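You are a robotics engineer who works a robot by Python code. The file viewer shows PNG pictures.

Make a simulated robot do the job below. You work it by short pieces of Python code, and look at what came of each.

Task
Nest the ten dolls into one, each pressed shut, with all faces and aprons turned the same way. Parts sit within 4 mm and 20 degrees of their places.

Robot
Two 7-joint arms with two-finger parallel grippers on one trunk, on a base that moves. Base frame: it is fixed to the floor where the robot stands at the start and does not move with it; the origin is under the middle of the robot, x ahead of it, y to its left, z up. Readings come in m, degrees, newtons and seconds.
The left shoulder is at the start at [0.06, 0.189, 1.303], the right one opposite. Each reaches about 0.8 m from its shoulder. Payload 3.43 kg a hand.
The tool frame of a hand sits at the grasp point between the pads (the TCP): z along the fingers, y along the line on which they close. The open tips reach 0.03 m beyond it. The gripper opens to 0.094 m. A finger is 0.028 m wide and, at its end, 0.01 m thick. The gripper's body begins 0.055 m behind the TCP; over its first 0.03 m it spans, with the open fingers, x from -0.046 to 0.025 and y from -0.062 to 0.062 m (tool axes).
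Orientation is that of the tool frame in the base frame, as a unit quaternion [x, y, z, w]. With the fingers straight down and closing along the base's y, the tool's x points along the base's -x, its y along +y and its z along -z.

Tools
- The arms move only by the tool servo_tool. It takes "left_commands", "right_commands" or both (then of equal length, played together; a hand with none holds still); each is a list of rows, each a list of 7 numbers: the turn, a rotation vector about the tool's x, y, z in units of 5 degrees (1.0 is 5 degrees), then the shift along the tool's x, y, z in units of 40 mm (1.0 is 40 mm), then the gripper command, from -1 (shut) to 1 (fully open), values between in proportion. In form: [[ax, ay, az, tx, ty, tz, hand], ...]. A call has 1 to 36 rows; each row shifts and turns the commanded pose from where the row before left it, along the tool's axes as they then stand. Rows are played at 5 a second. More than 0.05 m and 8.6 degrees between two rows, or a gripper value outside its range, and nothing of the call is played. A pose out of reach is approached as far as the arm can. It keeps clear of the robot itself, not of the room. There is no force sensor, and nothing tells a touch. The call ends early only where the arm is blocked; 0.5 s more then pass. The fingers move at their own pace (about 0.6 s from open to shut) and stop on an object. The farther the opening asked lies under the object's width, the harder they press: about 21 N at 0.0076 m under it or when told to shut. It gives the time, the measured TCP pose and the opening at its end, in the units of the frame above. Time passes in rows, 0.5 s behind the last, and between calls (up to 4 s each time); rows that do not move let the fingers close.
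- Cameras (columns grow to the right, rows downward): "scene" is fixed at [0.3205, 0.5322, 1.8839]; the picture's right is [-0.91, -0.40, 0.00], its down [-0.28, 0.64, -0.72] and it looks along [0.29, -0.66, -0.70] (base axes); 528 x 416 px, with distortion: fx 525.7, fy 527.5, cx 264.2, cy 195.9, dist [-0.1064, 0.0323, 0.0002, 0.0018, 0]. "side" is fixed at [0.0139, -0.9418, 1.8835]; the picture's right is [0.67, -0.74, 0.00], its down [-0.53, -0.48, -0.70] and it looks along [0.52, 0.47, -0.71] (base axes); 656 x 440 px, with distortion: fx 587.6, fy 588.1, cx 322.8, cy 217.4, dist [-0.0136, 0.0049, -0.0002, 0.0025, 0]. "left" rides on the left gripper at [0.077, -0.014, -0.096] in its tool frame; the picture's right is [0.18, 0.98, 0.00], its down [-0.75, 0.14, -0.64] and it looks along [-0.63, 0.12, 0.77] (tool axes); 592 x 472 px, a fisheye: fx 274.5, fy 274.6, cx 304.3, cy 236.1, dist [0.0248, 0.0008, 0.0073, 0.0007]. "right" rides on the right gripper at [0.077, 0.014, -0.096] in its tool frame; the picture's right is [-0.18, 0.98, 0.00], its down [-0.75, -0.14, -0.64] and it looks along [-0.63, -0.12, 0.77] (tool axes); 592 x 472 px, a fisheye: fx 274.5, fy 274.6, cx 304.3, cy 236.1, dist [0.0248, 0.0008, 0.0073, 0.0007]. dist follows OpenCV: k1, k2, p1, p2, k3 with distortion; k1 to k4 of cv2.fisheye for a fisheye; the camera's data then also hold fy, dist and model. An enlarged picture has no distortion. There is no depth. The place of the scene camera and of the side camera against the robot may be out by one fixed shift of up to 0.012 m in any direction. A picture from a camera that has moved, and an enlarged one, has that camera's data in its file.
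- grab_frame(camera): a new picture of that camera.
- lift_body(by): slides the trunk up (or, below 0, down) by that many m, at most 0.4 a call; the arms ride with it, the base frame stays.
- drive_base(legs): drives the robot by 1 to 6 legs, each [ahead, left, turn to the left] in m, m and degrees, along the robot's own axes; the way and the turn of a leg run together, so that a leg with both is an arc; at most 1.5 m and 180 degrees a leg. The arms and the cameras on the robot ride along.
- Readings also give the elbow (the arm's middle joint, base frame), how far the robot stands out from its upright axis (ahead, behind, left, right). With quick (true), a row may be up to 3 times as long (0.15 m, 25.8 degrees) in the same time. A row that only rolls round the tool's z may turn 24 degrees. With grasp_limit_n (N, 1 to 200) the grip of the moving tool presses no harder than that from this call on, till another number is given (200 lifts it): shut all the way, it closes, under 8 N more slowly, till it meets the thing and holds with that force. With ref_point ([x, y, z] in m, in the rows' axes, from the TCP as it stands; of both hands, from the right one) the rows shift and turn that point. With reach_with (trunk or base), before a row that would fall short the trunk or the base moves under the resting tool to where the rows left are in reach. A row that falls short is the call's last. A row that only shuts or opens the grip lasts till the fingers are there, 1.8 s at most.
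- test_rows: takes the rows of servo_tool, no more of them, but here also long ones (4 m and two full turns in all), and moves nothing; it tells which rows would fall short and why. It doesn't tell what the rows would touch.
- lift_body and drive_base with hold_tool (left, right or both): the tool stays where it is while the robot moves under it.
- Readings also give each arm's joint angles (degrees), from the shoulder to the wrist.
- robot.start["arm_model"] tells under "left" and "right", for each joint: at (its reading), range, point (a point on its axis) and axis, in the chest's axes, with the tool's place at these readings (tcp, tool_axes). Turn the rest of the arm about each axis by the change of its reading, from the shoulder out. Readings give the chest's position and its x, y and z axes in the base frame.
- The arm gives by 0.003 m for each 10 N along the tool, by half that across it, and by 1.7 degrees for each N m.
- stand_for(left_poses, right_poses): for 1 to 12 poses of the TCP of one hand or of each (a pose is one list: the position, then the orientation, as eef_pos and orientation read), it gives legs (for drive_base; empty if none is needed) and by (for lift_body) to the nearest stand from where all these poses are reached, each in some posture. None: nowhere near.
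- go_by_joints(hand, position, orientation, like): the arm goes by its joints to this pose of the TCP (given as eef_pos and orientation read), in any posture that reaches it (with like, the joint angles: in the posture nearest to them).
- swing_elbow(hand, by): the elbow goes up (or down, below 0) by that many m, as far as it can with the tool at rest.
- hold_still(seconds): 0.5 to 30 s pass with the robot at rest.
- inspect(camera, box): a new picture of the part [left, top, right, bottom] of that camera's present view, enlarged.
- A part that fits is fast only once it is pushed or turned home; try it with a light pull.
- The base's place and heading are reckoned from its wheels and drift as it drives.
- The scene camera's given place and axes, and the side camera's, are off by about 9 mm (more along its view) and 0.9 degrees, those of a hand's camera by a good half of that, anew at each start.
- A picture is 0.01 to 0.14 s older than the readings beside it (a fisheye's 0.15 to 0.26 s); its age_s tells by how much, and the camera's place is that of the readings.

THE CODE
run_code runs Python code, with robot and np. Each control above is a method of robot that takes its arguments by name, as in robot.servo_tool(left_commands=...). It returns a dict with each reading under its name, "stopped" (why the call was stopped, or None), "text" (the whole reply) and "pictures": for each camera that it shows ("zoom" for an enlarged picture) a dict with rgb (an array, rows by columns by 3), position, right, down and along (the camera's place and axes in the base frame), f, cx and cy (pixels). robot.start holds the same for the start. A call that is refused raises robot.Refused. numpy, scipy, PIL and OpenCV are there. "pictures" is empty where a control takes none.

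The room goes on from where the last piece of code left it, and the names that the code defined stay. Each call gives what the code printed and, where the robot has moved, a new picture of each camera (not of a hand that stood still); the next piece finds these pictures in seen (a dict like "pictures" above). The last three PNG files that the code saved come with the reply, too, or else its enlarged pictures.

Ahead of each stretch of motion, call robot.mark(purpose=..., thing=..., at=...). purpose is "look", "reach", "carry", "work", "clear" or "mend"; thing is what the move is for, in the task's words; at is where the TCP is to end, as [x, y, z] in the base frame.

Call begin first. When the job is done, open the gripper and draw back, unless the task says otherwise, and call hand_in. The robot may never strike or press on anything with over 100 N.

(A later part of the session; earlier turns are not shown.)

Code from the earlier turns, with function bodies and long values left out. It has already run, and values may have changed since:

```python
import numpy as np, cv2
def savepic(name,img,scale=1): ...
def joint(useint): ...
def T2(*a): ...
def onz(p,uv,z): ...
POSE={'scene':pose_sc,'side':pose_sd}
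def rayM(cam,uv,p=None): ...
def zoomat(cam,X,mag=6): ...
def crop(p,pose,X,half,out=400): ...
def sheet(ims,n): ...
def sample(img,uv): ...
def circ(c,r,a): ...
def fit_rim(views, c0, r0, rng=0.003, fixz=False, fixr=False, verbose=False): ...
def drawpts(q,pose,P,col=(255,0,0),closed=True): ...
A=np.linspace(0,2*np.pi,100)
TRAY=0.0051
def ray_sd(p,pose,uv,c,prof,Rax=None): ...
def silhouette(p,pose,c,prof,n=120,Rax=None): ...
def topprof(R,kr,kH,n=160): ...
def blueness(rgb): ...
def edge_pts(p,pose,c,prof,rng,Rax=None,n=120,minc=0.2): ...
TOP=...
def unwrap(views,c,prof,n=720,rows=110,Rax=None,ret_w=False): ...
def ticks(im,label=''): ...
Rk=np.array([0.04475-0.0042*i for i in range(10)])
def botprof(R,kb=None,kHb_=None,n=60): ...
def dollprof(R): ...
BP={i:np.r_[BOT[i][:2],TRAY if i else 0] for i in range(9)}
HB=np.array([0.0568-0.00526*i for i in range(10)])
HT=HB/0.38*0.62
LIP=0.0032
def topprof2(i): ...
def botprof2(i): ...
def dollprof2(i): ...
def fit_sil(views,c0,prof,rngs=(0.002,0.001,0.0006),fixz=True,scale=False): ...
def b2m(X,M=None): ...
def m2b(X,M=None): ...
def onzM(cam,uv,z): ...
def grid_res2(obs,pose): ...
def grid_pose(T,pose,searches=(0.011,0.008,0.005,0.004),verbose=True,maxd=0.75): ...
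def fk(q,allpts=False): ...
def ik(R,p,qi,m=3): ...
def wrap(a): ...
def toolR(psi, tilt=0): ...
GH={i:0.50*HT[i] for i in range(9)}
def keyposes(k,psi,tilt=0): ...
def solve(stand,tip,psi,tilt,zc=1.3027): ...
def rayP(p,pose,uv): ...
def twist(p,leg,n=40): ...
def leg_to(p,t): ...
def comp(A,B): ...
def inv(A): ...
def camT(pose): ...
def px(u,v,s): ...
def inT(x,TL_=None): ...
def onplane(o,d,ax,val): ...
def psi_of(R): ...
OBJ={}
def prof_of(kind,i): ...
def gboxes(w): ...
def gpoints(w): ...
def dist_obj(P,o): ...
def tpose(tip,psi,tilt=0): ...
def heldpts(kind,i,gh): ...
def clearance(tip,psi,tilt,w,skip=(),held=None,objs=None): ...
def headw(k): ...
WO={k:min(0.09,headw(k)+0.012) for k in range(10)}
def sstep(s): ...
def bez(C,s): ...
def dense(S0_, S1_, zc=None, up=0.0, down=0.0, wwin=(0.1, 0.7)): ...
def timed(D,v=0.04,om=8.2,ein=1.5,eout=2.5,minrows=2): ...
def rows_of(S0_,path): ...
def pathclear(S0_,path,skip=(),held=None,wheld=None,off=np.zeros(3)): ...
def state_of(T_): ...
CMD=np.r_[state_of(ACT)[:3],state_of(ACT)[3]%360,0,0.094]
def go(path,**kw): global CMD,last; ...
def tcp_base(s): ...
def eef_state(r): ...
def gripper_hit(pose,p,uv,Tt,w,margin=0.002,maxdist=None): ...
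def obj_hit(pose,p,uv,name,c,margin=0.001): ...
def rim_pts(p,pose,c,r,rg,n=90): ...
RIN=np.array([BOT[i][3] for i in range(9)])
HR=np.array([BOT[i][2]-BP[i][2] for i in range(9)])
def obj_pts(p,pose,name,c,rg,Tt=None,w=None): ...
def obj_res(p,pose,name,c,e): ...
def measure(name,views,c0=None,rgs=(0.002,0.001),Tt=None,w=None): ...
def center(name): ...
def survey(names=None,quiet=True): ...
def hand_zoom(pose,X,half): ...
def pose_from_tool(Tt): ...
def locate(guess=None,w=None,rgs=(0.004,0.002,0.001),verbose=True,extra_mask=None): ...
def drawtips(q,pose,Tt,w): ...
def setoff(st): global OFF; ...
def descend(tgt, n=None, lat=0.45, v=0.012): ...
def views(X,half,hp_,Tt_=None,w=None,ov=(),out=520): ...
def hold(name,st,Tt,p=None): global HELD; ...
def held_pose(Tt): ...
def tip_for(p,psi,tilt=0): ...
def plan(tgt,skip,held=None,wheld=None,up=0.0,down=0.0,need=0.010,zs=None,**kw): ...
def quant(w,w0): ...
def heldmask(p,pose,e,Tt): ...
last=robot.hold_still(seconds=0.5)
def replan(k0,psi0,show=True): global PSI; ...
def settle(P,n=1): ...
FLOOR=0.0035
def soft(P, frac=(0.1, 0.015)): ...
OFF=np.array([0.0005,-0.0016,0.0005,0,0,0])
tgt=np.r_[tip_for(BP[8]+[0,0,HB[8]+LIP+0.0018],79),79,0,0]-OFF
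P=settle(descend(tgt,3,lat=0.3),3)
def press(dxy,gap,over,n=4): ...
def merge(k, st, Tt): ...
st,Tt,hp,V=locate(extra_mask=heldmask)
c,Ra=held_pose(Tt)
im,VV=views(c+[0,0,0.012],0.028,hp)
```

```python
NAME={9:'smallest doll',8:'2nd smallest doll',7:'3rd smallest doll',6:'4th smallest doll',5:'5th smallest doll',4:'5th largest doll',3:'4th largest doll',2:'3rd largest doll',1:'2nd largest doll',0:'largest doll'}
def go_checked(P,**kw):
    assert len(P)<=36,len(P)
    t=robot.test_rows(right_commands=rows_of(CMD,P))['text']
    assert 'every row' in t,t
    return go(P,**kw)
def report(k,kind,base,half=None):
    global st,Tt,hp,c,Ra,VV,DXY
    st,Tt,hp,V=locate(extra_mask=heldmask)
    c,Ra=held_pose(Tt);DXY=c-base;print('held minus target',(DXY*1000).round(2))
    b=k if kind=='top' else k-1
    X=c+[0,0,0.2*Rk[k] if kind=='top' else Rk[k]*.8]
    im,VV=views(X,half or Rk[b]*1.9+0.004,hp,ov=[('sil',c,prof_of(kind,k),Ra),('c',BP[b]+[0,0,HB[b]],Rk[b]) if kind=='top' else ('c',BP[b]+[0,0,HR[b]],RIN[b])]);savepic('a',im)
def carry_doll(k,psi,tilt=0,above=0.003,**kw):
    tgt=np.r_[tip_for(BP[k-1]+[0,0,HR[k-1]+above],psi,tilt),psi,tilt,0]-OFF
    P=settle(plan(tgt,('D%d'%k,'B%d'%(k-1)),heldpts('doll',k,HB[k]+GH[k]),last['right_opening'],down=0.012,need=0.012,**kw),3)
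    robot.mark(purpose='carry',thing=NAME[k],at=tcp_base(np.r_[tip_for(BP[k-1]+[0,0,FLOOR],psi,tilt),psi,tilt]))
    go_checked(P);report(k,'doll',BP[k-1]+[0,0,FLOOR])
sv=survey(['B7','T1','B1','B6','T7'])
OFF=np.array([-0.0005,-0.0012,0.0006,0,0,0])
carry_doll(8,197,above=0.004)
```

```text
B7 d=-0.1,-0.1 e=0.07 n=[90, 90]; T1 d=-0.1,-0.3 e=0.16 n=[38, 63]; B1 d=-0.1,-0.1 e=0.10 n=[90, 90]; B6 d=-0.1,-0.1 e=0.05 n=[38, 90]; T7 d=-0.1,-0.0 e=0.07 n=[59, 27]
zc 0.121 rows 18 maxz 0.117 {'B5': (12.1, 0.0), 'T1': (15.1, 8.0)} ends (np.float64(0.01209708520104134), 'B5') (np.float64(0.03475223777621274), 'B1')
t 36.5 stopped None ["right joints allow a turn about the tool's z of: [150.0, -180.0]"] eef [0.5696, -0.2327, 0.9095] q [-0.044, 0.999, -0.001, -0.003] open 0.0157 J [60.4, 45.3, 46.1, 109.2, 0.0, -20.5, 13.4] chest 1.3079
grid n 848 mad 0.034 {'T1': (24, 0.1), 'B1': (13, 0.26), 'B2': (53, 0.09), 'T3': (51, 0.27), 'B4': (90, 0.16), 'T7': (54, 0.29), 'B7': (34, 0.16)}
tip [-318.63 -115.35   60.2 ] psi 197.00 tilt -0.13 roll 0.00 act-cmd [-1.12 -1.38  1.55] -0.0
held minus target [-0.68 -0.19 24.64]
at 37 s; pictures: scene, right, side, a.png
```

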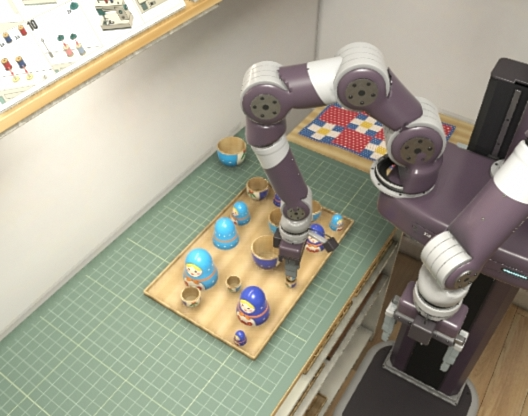

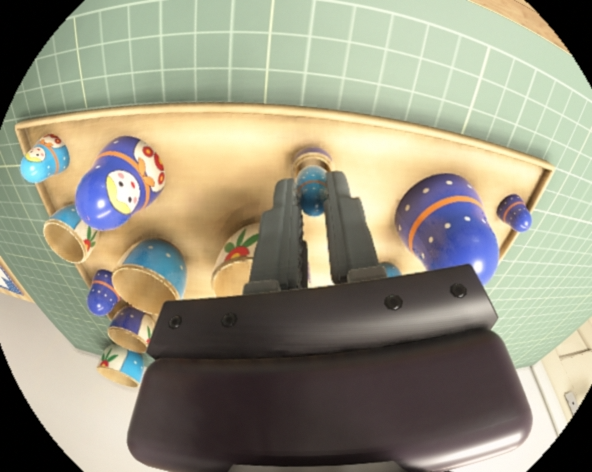

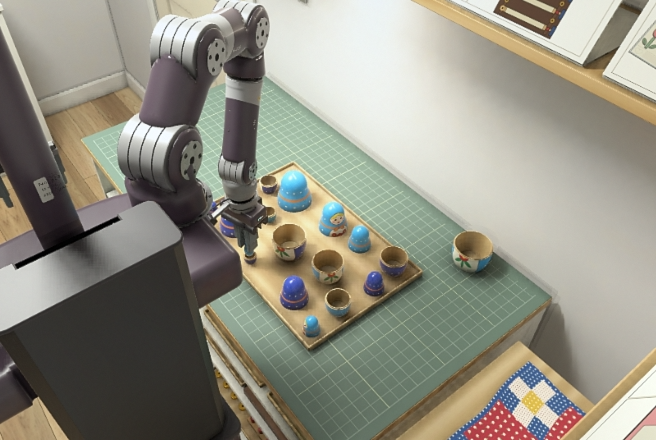

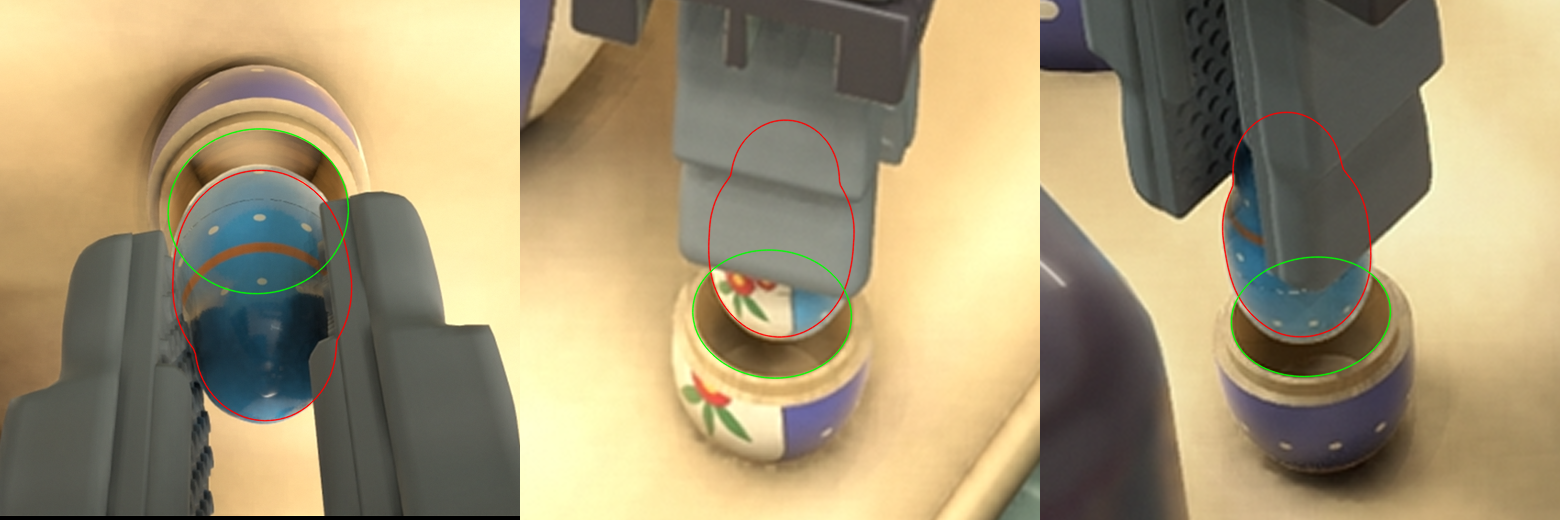

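```python
kb=np.array([.76,.86,.945,.99,1.0,1.0])
def insert(k,dxy=None,wopen=None,v=0.012):
    global st,Tt,hp
    setoff(st);d=DXY.copy()
    if dxy is not None:d[:2]=dxy
    tgt=CMD.copy();tgt[:3]-=d;tgt[2]+=0.0002
    P=settle(descend(tgt,max(4,int(np.ceil(d[2]/v))+2),lat=0.2),1);go(P)
    e=eef_state(last)[:3]-(CMD+OFF)[:3];print('eef-expected',(e*1000).round(1));assert abs(e[2])<0.005
    robot.mark(purpose='clear',thing=NAME[k],at=tcp_base(CMD+OFF))
    go(np.r_[CMD[:5],wopen or WO[k]])
    ob=OBJ['D%d'%k];ob['held']=False;ob['skip']=True;ob['p']=BP[k-1]+[0,0,FLOOR]
def reach_top(k,psi,tilt=0,off=None,need=0.012,down=0.015,above=0.004,**kw):
    global OFF,st,Tt,hp
    up=max(0.008,HT[k+1]-GH[k+1]+0.002)
    if off is not None:OFF=np.r_[off,0,0,0]
    tgt=np.r_[TOP[k]+[0,0,HT[k]+above],psi,tilt,WO[k]]-OFF
    P=settle(plan(tgt,('D%d'%(k+1),'B%d'%k,'T%d'%k),up=up,down=down,need=need,wwin=(0.05,0.35),**kw),3)
    robot.mark(purpose='reach',thing='top of the '+NAME[k],at=tcp_base(np.r_[TOP[k]+[0,0,GH[k]],psi,tilt]))
    go_checked(P)
    st,Tt,hp,V=locate()
    survey(['T%d'%k,'B%d'%k]+(['B%d'%(k-1)] if k else []))
    im,VV=views(center('T%d'%k),Rk[k]*1.7+.006,hp,ov=[('sil',TOP[k],topprof2(k))])
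    ims=[]
    for cam in POSE:
        p=zoomat(cam,BP[k]+[0,0,HB[k]*1.2]);q=crop(p,POSE[cam],BP[k]+[0,0,HB[k]*1.1],Rk[k]*1.6+.002,520);ims.append(q['rgb'].copy())
        drawpts(q,POSE[cam],circ(BP[k]+[0,0,HR[k]],RIN[k],A),(0,255,0));uv,_=silhouette(q,POSE[cam],BP[k]+[0,0,FLOOR],dollprof2(k+1));cv2.polylines(q['rgb'],[np.round(uv*16).astype(np.int32)],True,(255,0,0),1,cv2.LINE_AA,4)
    savepic('a',np.vstack([im,np.hstack(ims+[q['rgb']])]))
insert(8)
reach_top(7,150,off=[-0.0005,-0.0014,0.0008])
```

```text
t 37.8 stopped None ["right joints allow a turn about the tool's z of: [150.0, -180.0]"] eef [0.5697, -0.2347, 0.8854] q [-0.044, 0.999, -0.001, -0.003] open 0.0157 J [60.5, 50.3, 46.8, 104.6, -0.1, -21.6, 13.3] chest 1.3079
eef-expected [-0.2 -0.9  1.9]
t 38.4 stopped None ["right joints allow a turn about the tool's z of: [150.0, -180.0]"] eef [0.5714, -0.2345, 0.8838] q [-0.044, 0.999, -0.001, -0.003] open 0.0251 J [60.4, 50.5, 46.7, 104.4, 0.0, -21.5, 13.3] chest 1.3079
zc 0.106 rows 10 maxz 0.103 {'T1': (15.0, 6.5)} ends (np.float64(0.0290682043643579), 'B1') (np.float64(0.018914933345372316), 'T1')
t 41.1 stopped None ["right joints allow a turn about the tool's z of: [80.0, -260.0]"] eef [0.6259, -0.0427, 0.8901] q [0.354, 0.935, 0.0, 0.001] open 0.0359 J [33.3, 58.7, 28.5, 87.0, 0.0, 5.6, 87.1] chest 1.307
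grid n 1123 mad 0.041 {'T1': (7, 0.1), 'T7': (8, 0.62), 'B7': (30, 0.2)}
tip [-303.56   82.78   42.29] psi 150.34 tilt 0.14 roll 0.07 act-cmd [-1.3 -1.9  1.4] 0.34
!!T7 d=-0.1,-0.1 e=0.08 n=[16, 16]; B7 d=-0.1,-0.2 e=0.08 n=[58, 66]; B6 d=-0.1,-0.1 e=0.06 n=[0, 90]
at 41 s; pictures: scene, right, side, a.png
```

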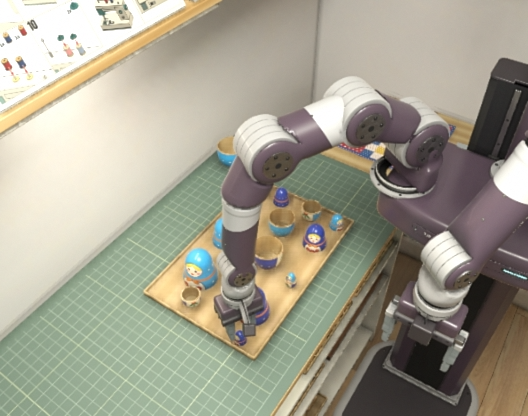

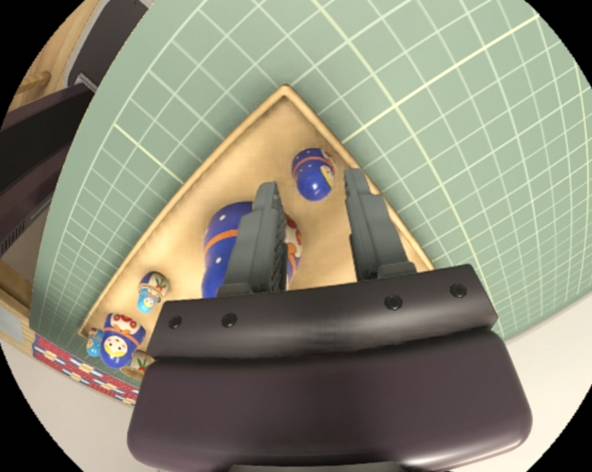

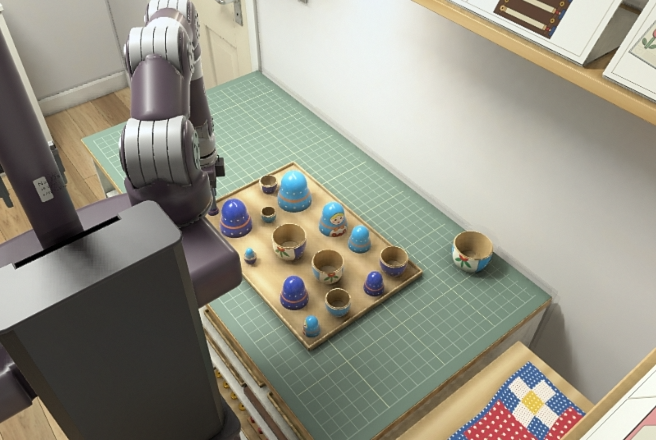

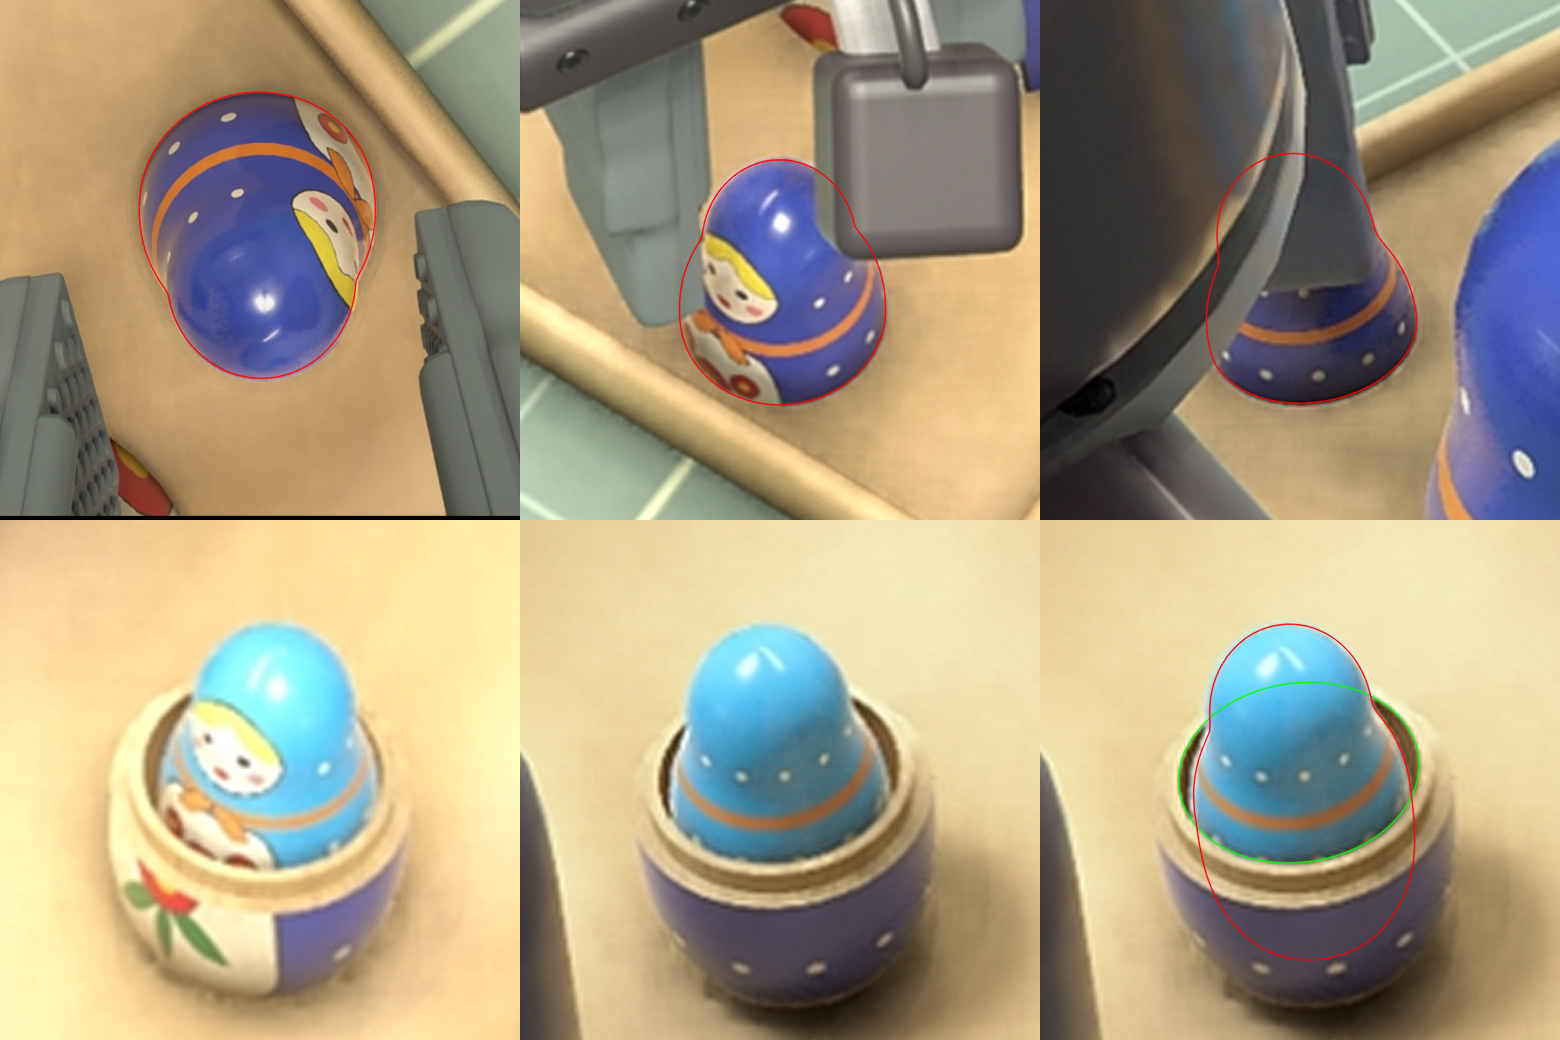

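```python
def grasp_top(k,force=21):
    global st,Tt,hp
    setoff(st);OFF[2]=min(OFF[2],0.0012)
    tgt=np.r_[TOP[k]+[0,0,GH[k]],CMD[3:]]-OFF
    P=descend(tgt,max(4,int(np.ceil((CMD[2]-tgt[2])/0.014))+1));P=np.vstack([P,np.r_[tgt[:5],0]])
    go(P,grasp_limit_n=force)
    print('opening',last['right_opening'],'head',round(headw(k),4));assert abs(last['right_opening']-headw(k))<0.004
    OBJ['T%d'%k]['held']=True
    st,Tt,hp,V=locate();hold('T%d'%k,st,Tt);HELD['rel'][1]=-0.0001;setoff(st)
def carry_top(k,psi,tilt=0,off=None,above=0.0022,need=0.012,**kw):
    global OFF
    if off is not None:OFF=np.r_[off,0,0,0]
    tgt=np.r_[tip_for(BP[k]+[0,0,HB[k]+LIP+above],psi,tilt),psi,tilt,0]-OFF
    down=FLOOR+HB[k+1]+HT[k+1]-(HB[k]+LIP+above)+0.003
    P=plan(tgt,('D%d'%(k+1),'B%d'%k,'T%d'%k),heldpts('top',k,GH[k]),last['right_opening'],down=down,need=need,eout=3.5,**kw);P=settle(P,3)
    print((P*[1000,1000,1000,1,1,1000]).round(0)[-9:-2,:4].tolist())
    robot.mark(purpose='carry',thing='top of the '+NAME[k],at=tcp_base(np.r_[tip_for(BP[k]+[0,0,HB[k]],psi,tilt),psi,tilt]))
    go_checked(P);report(k,'top',BP[k]+[0,0,HB[k]])
grasp_top(7,16)
carry_top(7,150,off=[-0.0011,-0.0014,0.0012],up=0.012)
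```

```text
t 43.4 stopped None ["right joints allow a turn about the tool's z of: [100.0, -260.0]"] eef [0.6261, -0.0422, 0.8699] q [0.355, 0.935, -0.002, -0.001] open 0.0222 J [33.3, 62.9, 28.1, 83.4, -0.3, 5.8, 87.5] chest 1.307
opening 0.0222 head 0.0235
grid n 999 mad 0.036 {}
tip [-302.41   83.89   21.14] psi 150.01 tilt 0.25 roll 0.04 act-cmd [-0.95 -1.28  0.94] 0.01
held rel (tool) mm [ 0.06 -0.72 16.04]
zc 0.125 rows 11 maxz 0.120 {'T1': (14.9, 4.5)} ends (np.float64(0.01717835988542579), 'T1') (np.float64(0.039261312542684446), 'B1')
[[-310.0, -44.0, 120.0, 150.0], [-313.0, -81.0, 115.0, 150.0], [-315.0, -110.0, 94.0, 150.0], [-315.0, -113.0, 67.0, 150.0], [-315.0, -113.0, 51.0, 150.0], [-315.0, -113.0, 45.0, 150.0], [-315.0, -113.0, 45.0, 150.0]]
t 46.2 stopped None ["right joints allow a turn about the tool's z of: [110.0, -230.0]"] eef [0.5723, -0.2342, 0.8933] q [0.356, 0.934, -0.002, -0.001] open 0.0222 J [60.6, 51.4, 43.0, 107.9, 0.3, -22.2, 59.7] chest 1.3104
grid n 411 mad 0.033 {'T0': (15, 0.29), 'T1': (58, 0.31), 'B6': (90, 0.09)}
tip [-316.01 -115.84   44.35] psi 150.09 tilt 0.14 roll -0.23 act-cmd [-0.89 -2.57 -0.97] 0.09
held minus target [ 0.21 -1.24  3.23]
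at 46 s; pictures: scene, right, side, a.png
```

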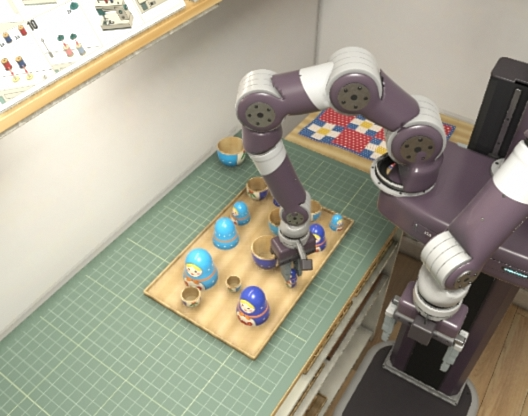

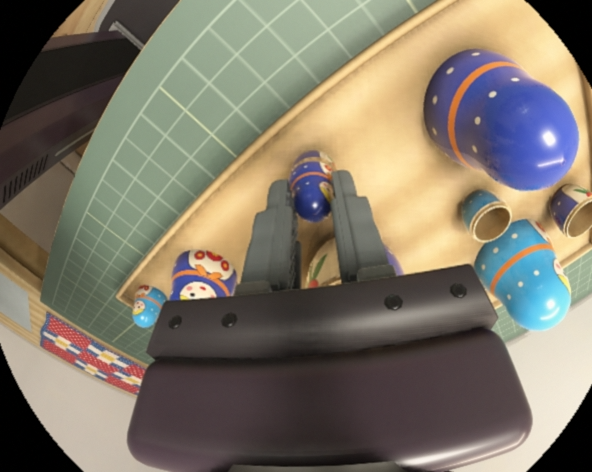

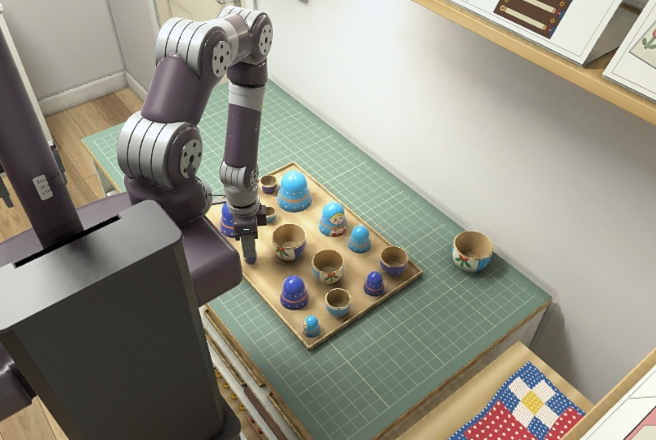

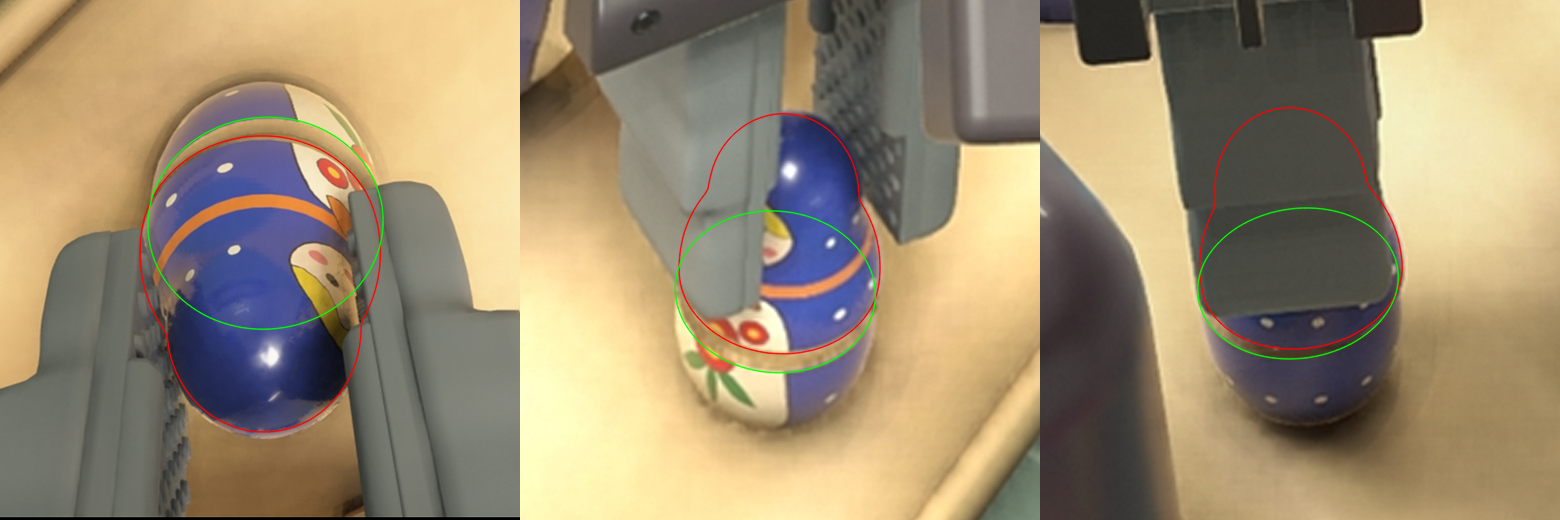

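```python
def do_press(k,dxy=None,over=0.003,gain=0.8,first=0.05):
    d=-DXY[:2]*gain if dxy is None else np.array(dxy);a=CMD.copy();P=[]
    for s_ in np.r_[first,np.linspace(0,1,5)[1:]]:
        b=a.copy();b[:2]+=d;b[2]-=(DXY[2]+over)*s_;P.append(b)
    robot.mark(purpose='work',thing='top of the '+NAME[k],at=tcp_base(np.r_[tip_for(BP[k]+[0,0,HB[k]],CMD[3],CMD[4]),CMD[3:5]]))
    go(settle(np.array(P),2));report(k,'top',BP[k]+[0,0,HB[k]])
    ims=[crop(p,pose,c,Rk[k]*1.4+.002,520)['rgb'] for p,pose in VV];savepic('a',np.hstack(ims))
do_press(7,over=0.004,first=0.0)
```

```text
t 47.7 stopped None ["right joints allow a turn about the tool's z of: [110.0, -230.0]"] eef [0.5724, -0.2323, 0.8883] q [0.356, 0.934, -0.001, 0.0] open 0.0222 J [60.3, 52.2, 43.1, 107.1, 0.3, -22.3, 60.1] chest 1.3103
grid n 413 mad 0.031 {'T0': (9, 0.33), 'T1': (55, 0.24), 'B6': (90, 0.09)}
tip [-316.76 -114.51   40.89] psi 150.10 tilt 0.21 roll -0.14 act-cmd [-1.48 -2.23  2.8 ] 0.1
held minus target [-0.51  0.1  -0.23]
at 48 s; pictures: scene, right, side, a.png
```

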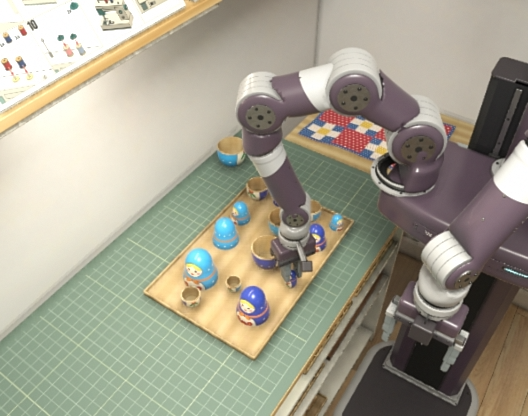

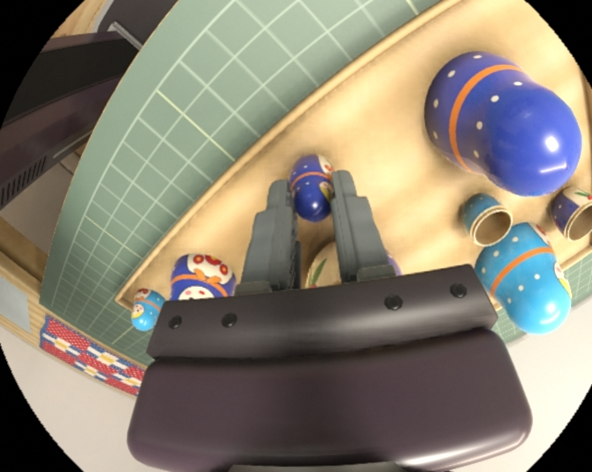

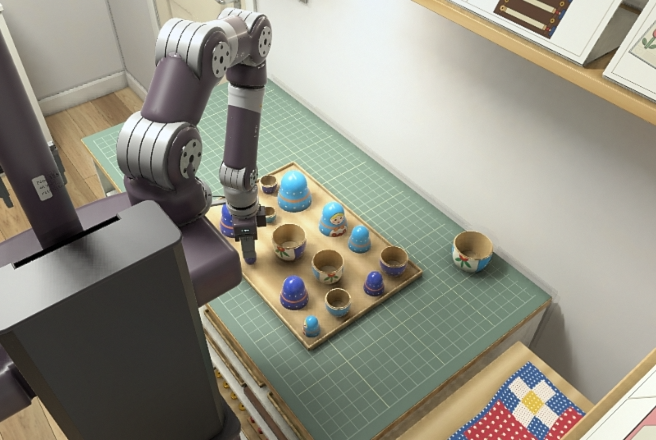

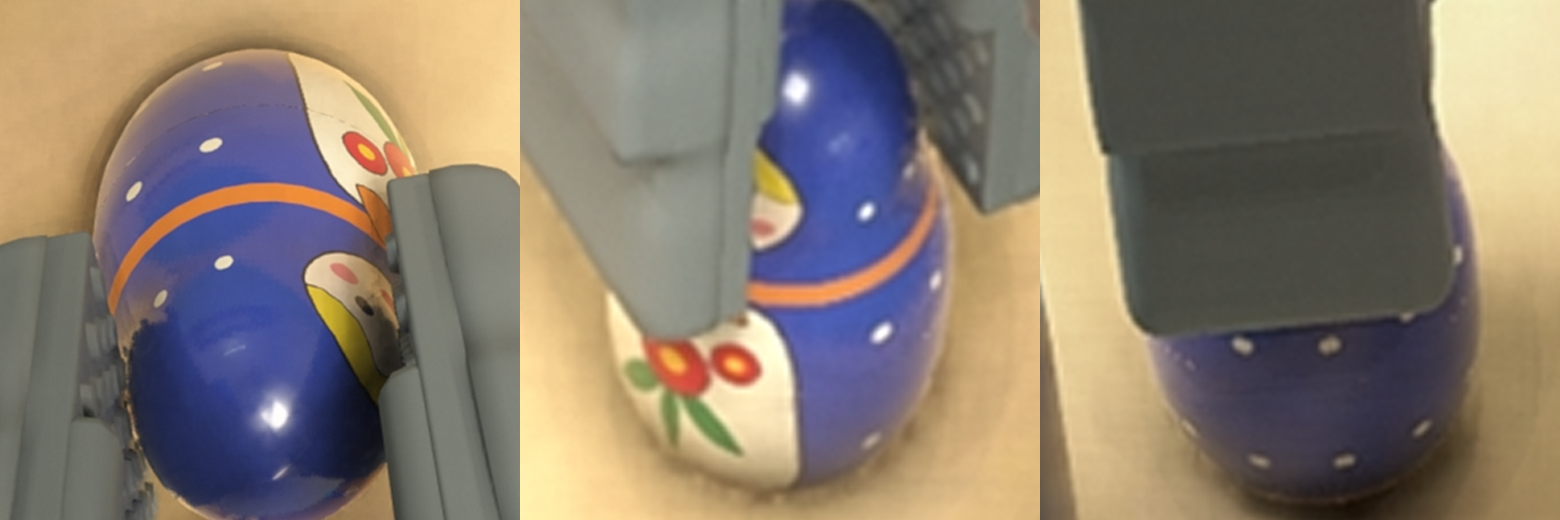

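```python
def lift_test(k,psi_next,dz=(0.005,0.012,0.016)):
    robot.mark(purpose='carry',thing=NAME[k],at=tcp_base(np.r_[BP[k-1]+[0,0,FLOOR+HB[k]+GH[k]],psi_next,CMD[4]]))
    merge(k,st,Tt)
    go(settle(np.array([CMD+[0,0,z,0,0,0] for z in dz]),1))
    look_held(k)
def look_held(k):
    global st,Tt,hp,c,Ra
    st,Tt,hp,V=locate(extra_mask=heldmask);c,Ra=held_pose(Tt);print('underside at',(c[2]-TRAY)*1000)
    im,VV=views(c+[0,0,HB[k]],Rk[k]*2+.003,hp);savepic('a',im)
lift_test(7,163)
sv=survey(['B6','T1','B1','T0','T6'])
```

```text
t 48.6 stopped None ["right joints allow a turn about the tool's z of: [110.0, -230.0]"] eef [0.5731, -0.2333, 0.9043] q [0.356, 0.934, -0.002, -0.001] open 0.0222 J [60.6, 49.2, 42.8, 109.7, 0.3, -21.5, 59.7] chest 1.3102
grid n 424 mad 0.034 {'T0': (17, 0.27), 'T1': (57, 0.45), 'B6': (90, 0.1)}
tip [-315.56 -115.11   52.69] psi 150.09 tilt 0.17 roll -0.18 act-cmd [-0.27 -2.83 -1.39] 0.09
underside at 11.57578371683264
B6 d=-0.1,-0.1 e=0.05 n=[90, 50]; T1 d=-0.0,-0.1 e=0.14 n=[43, 11]; B1 d=-0.1,-0.1 e=0.10 n=[44, 90]; T0 d=-0.0,-0.0 e=0.13 n=[55, 93]; T6 d=0.1,-0.3 e=0.11 n=[66, 62]
at 49 s; pictures: scene, right, side, a.png
```

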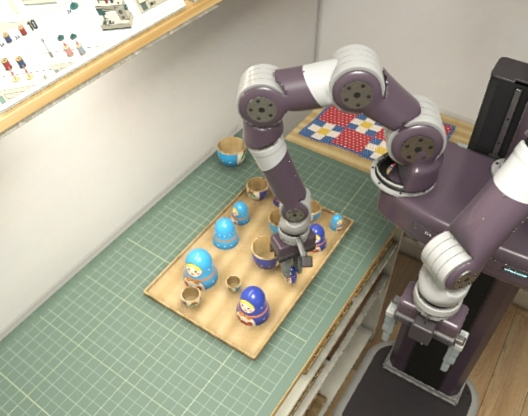

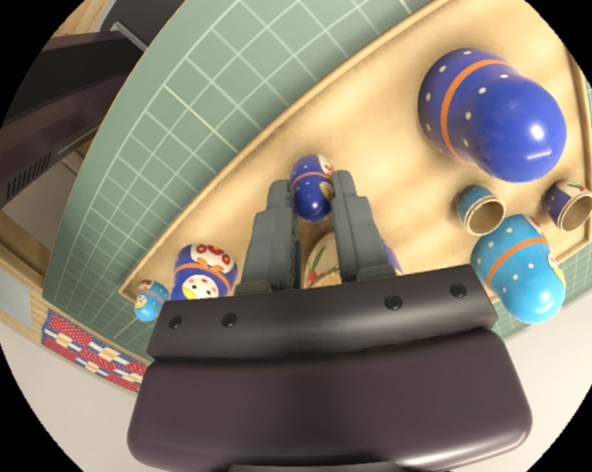

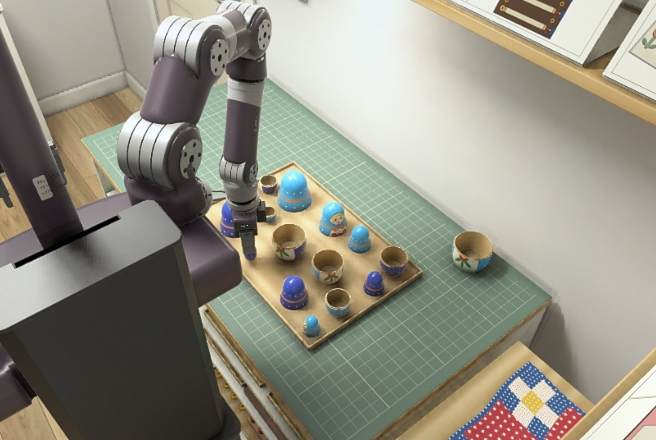

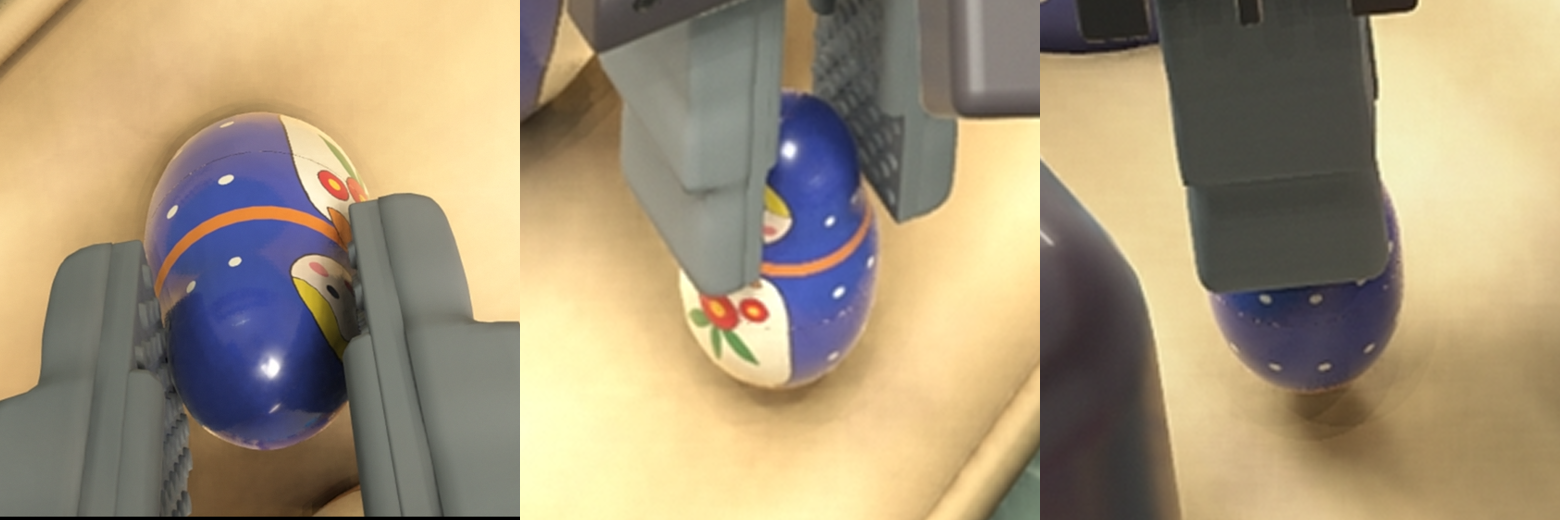

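```python
OFF=np.array([-0.0005,-0.0022,-0.001,0,0,0])
carry_doll(7,163,above=0.005)
```

```text
zc 0.098 rows 7 maxz 0.096 {} ends (np.float64(0.03897575804194013), 'B1') (np.float64(0.036795333443727166), 'T1')
t 50.7 stopped None ["right joints allow a turn about the tool's z of: [120.0, -220.0]"] eef [0.6998, -0.1697, 0.9269] q [0.246, 0.969, -0.001, 0.0] open 0.0222 J [57.2, 52.2, 26.5, 95.5, -0.7, 5.9, 50.9] chest 1.3025
grid n 739 mad 0.032 {'T0': (5, 0.02), 'T1': (16, 0.88), 'B1': (90, 0.1), 'T3': (39, 0.21), 'B5': (90, 0.1), 'B6': (49, 0.05)}
tip [-203.7   -26.69   77.28] psi 163.28 tilt 0.16 roll -0.03 act-cmd [ 0.67 -1.92  1.77] 0.28
held minus target [ 1.26  0.23 32.66]
at 51 s; pictures: scene, right, side, a.png
```

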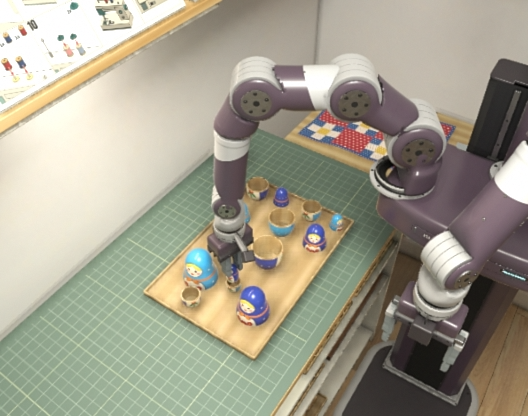

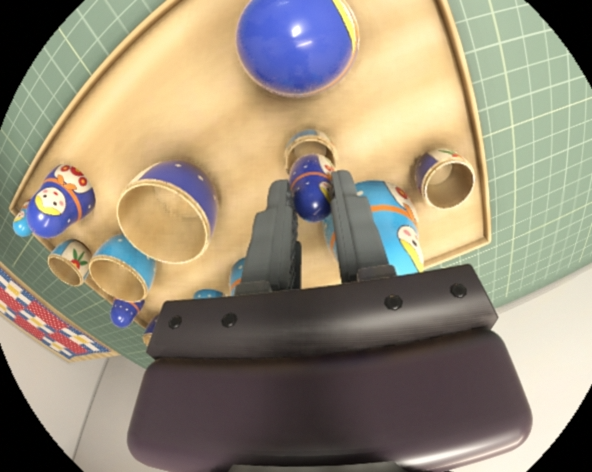

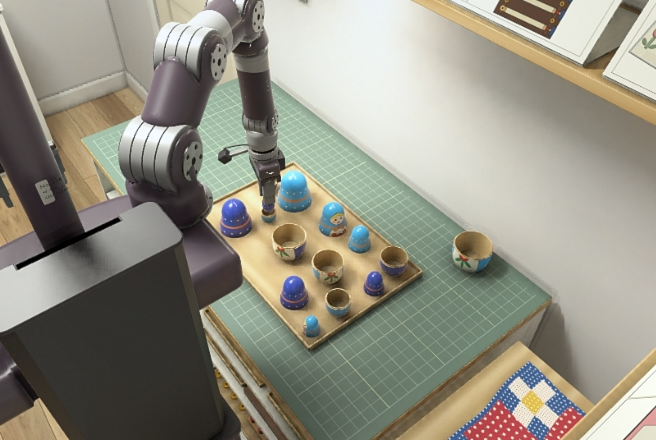

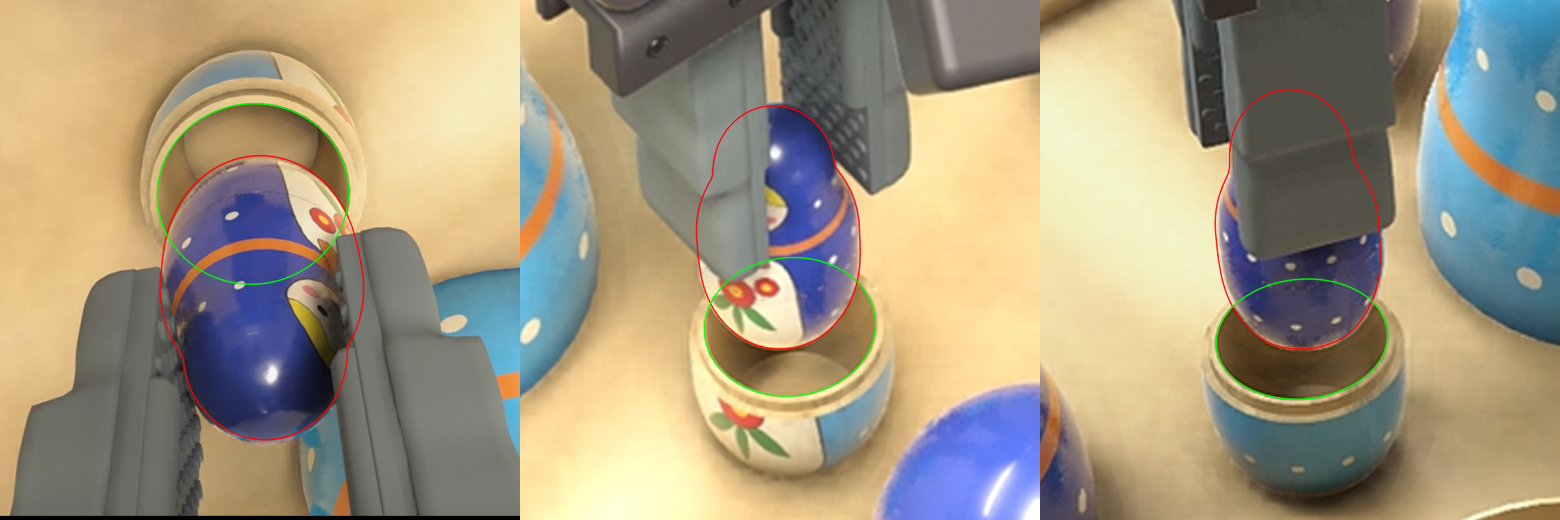

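```python
insert(7,dxy=DXY[:2]*0.8)
reach_top(6,120,off=[-0.0005,-0.0018,0.0005])
```

```text
t 52.1 stopped None ["right joints allow a turn about the tool's z of: [120.0, -360.0]"] eef [0.6977, -0.1704, 0.8951] q [0.246, 0.969, -0.001, 0.0] open 0.0222 J [57.1, 57.7, 27.2, 91.2, -1.1, 3.9, 51.4] chest 1.3025
eef-expected [-1.3  0.2  2.5]
t 52.6 stopped None ["right joints allow a turn about the tool's z of: [120.0, -360.0]"] eef [0.6984, -0.1699, 0.8925] q [0.246, 0.969, -0.002, -0.001] open 0.0352 J [57.2, 58.0, 27.1, 91.0, -1.0, 3.9, 51.2] chest 1.3025
zc 0.095 rows 13 maxz 0.093 {'T3': (20.1, 9.5), 'B4': (17.4, 13.0)} ends (np.float64(0.031873686041314866), 'T0') (np.float64(0.01737360895204414), 'B4')
t 56.7 stopped None ["right joints allow a turn about the tool's z of: [150.0, -190.0]"] eef [0.5215, -0.4666, 0.8987] q [0.586, 0.81, 0.001, 0.0] open 0.0424 J [127.4, 48.2, 42.8, 107.7, -0.2, -18.6, 23.4] chest 1.3027
grid n 372 mad 0.037 {'B2': (90, 0.1), 'T3': (25, 0.1), 'B3': (90, 0.21), 'B4': (54, 0.15), 'T5': (51, 0.13), 'T6': (41, 0.08)}
tip [-318.37 -355.8    50.48] psi 120.09 tilt 0.07 roll 0.06 act-cmd [-1.   -2.93  0.7 ] 0.09
T6 d=-0.0,-0.4 e=0.10 n=[68, 44]; B6 d=-0.1,-0.1 e=0.09 n=[67, 65]; B5 d=-0.1,-0.1 e=0.05 n=[90, 90]
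at 57 s; pictures: scene, right, side, a.png
```

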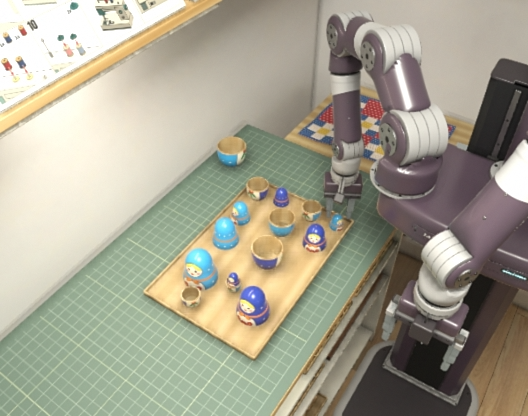

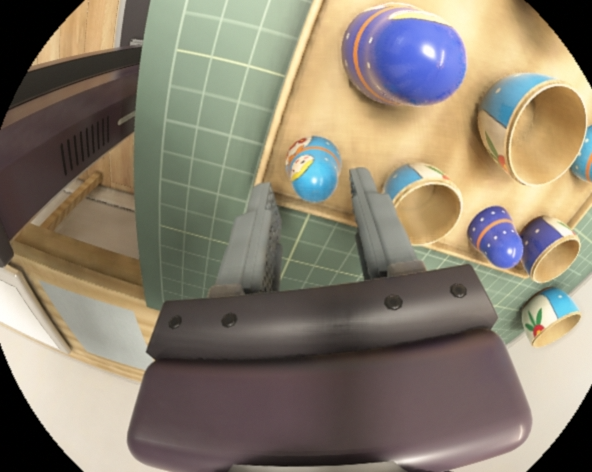

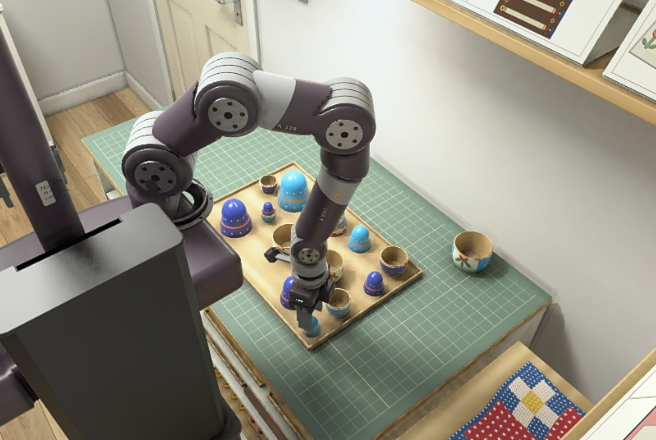

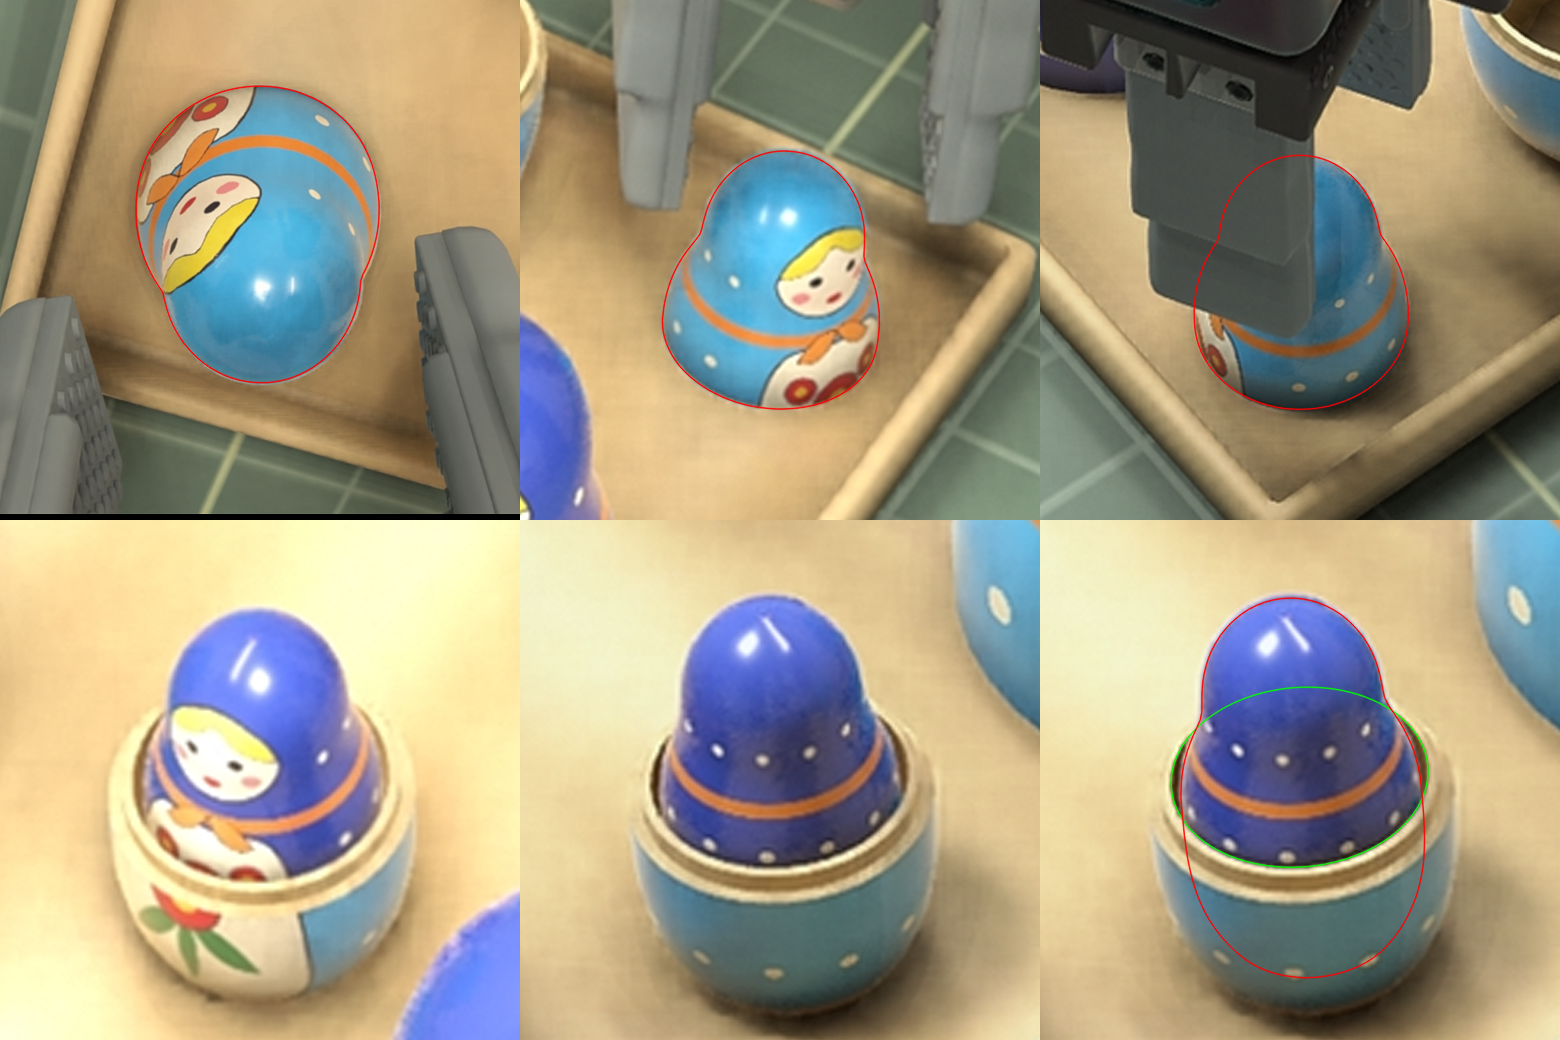

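```python
grasp_top(6,20)
carry_top(6,58,off=[0.0003,-0.002,0.0002],up=0.015,above=0.0032)
```

```text
t 58.4 stopped None ["right joints allow a turn about the tool's z of: [150.0, -190.0]"] eef [0.5224, -0.4664, 0.8757] q [0.586, 0.81, 0.001, -0.002] open 0.0295 J [127.4, 52.9, 43.3, 103.4, -0.2, -19.4, 23.4] chest 1.3027
opening 0.0295 head 0.0299
grid n 243 mad 0.038 {'B2': (90, 0.07), 'T3': (43, 0.2), 'B3': (70, 0.06), 'B4': (44, 0.09), 'T5': (39, 0.07)}
tip [-318.06 -353.89   26.58] psi 120.07 tilt -0.04 roll -0.02 act-cmd [-1.2  -2.16  1.58] 0.07
held rel (tool) mm [-0.78 -0.21 21.48]
zc 0.115 rows 14 maxz 0.113 {'B4': (14.0, 0.0), 'T3': (12.7, 4.0), 'T1': (23.9, 14.0)} ends (np.float64(0.013951062134104618), 'B4') (np.float64(0.02393397421201462), 'T1')
[[-232.0, -105.0, 112.0, 73.0], [-220.0, -69.0, 109.0, 66.0], [-208.0, -34.0, 103.0, 60.0], [-205.0, -24.0, 80.0, 58.0], [-205.0, -24.0, 64.0, 58.0], [-205.0, -24.0, 58.0, 58.0], [-205.0, -24.0, 58.0, 58.0]]
t 62.5 stopped None ["right joints allow a turn about the tool's z of: [30.0, -330.0]"] eef [0.6989, -0.1687, 0.9071] q [0.92, 0.392, -0.001, 0.001] open 0.0295 J [57.0, 55.3, 27.6, 92.4, -2.1, 4.7, 157.7] chest 1.3037
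grid n 490 mad 0.028 {'T0': (60, 0.15), 'T1': (29, 0.18), 'T2': (75, 0.18), 'T4': (39, 0.29)}
tip [-204.49  -25.44   57.73] psi 58.09 tilt 0.25 roll 0.22 act-cmd [ 0.36 -1.02 -0.28] 0.09
held minus target [0.08 0.86 5.92]
at 63 s; pictures: scene, right, side, a.png
```

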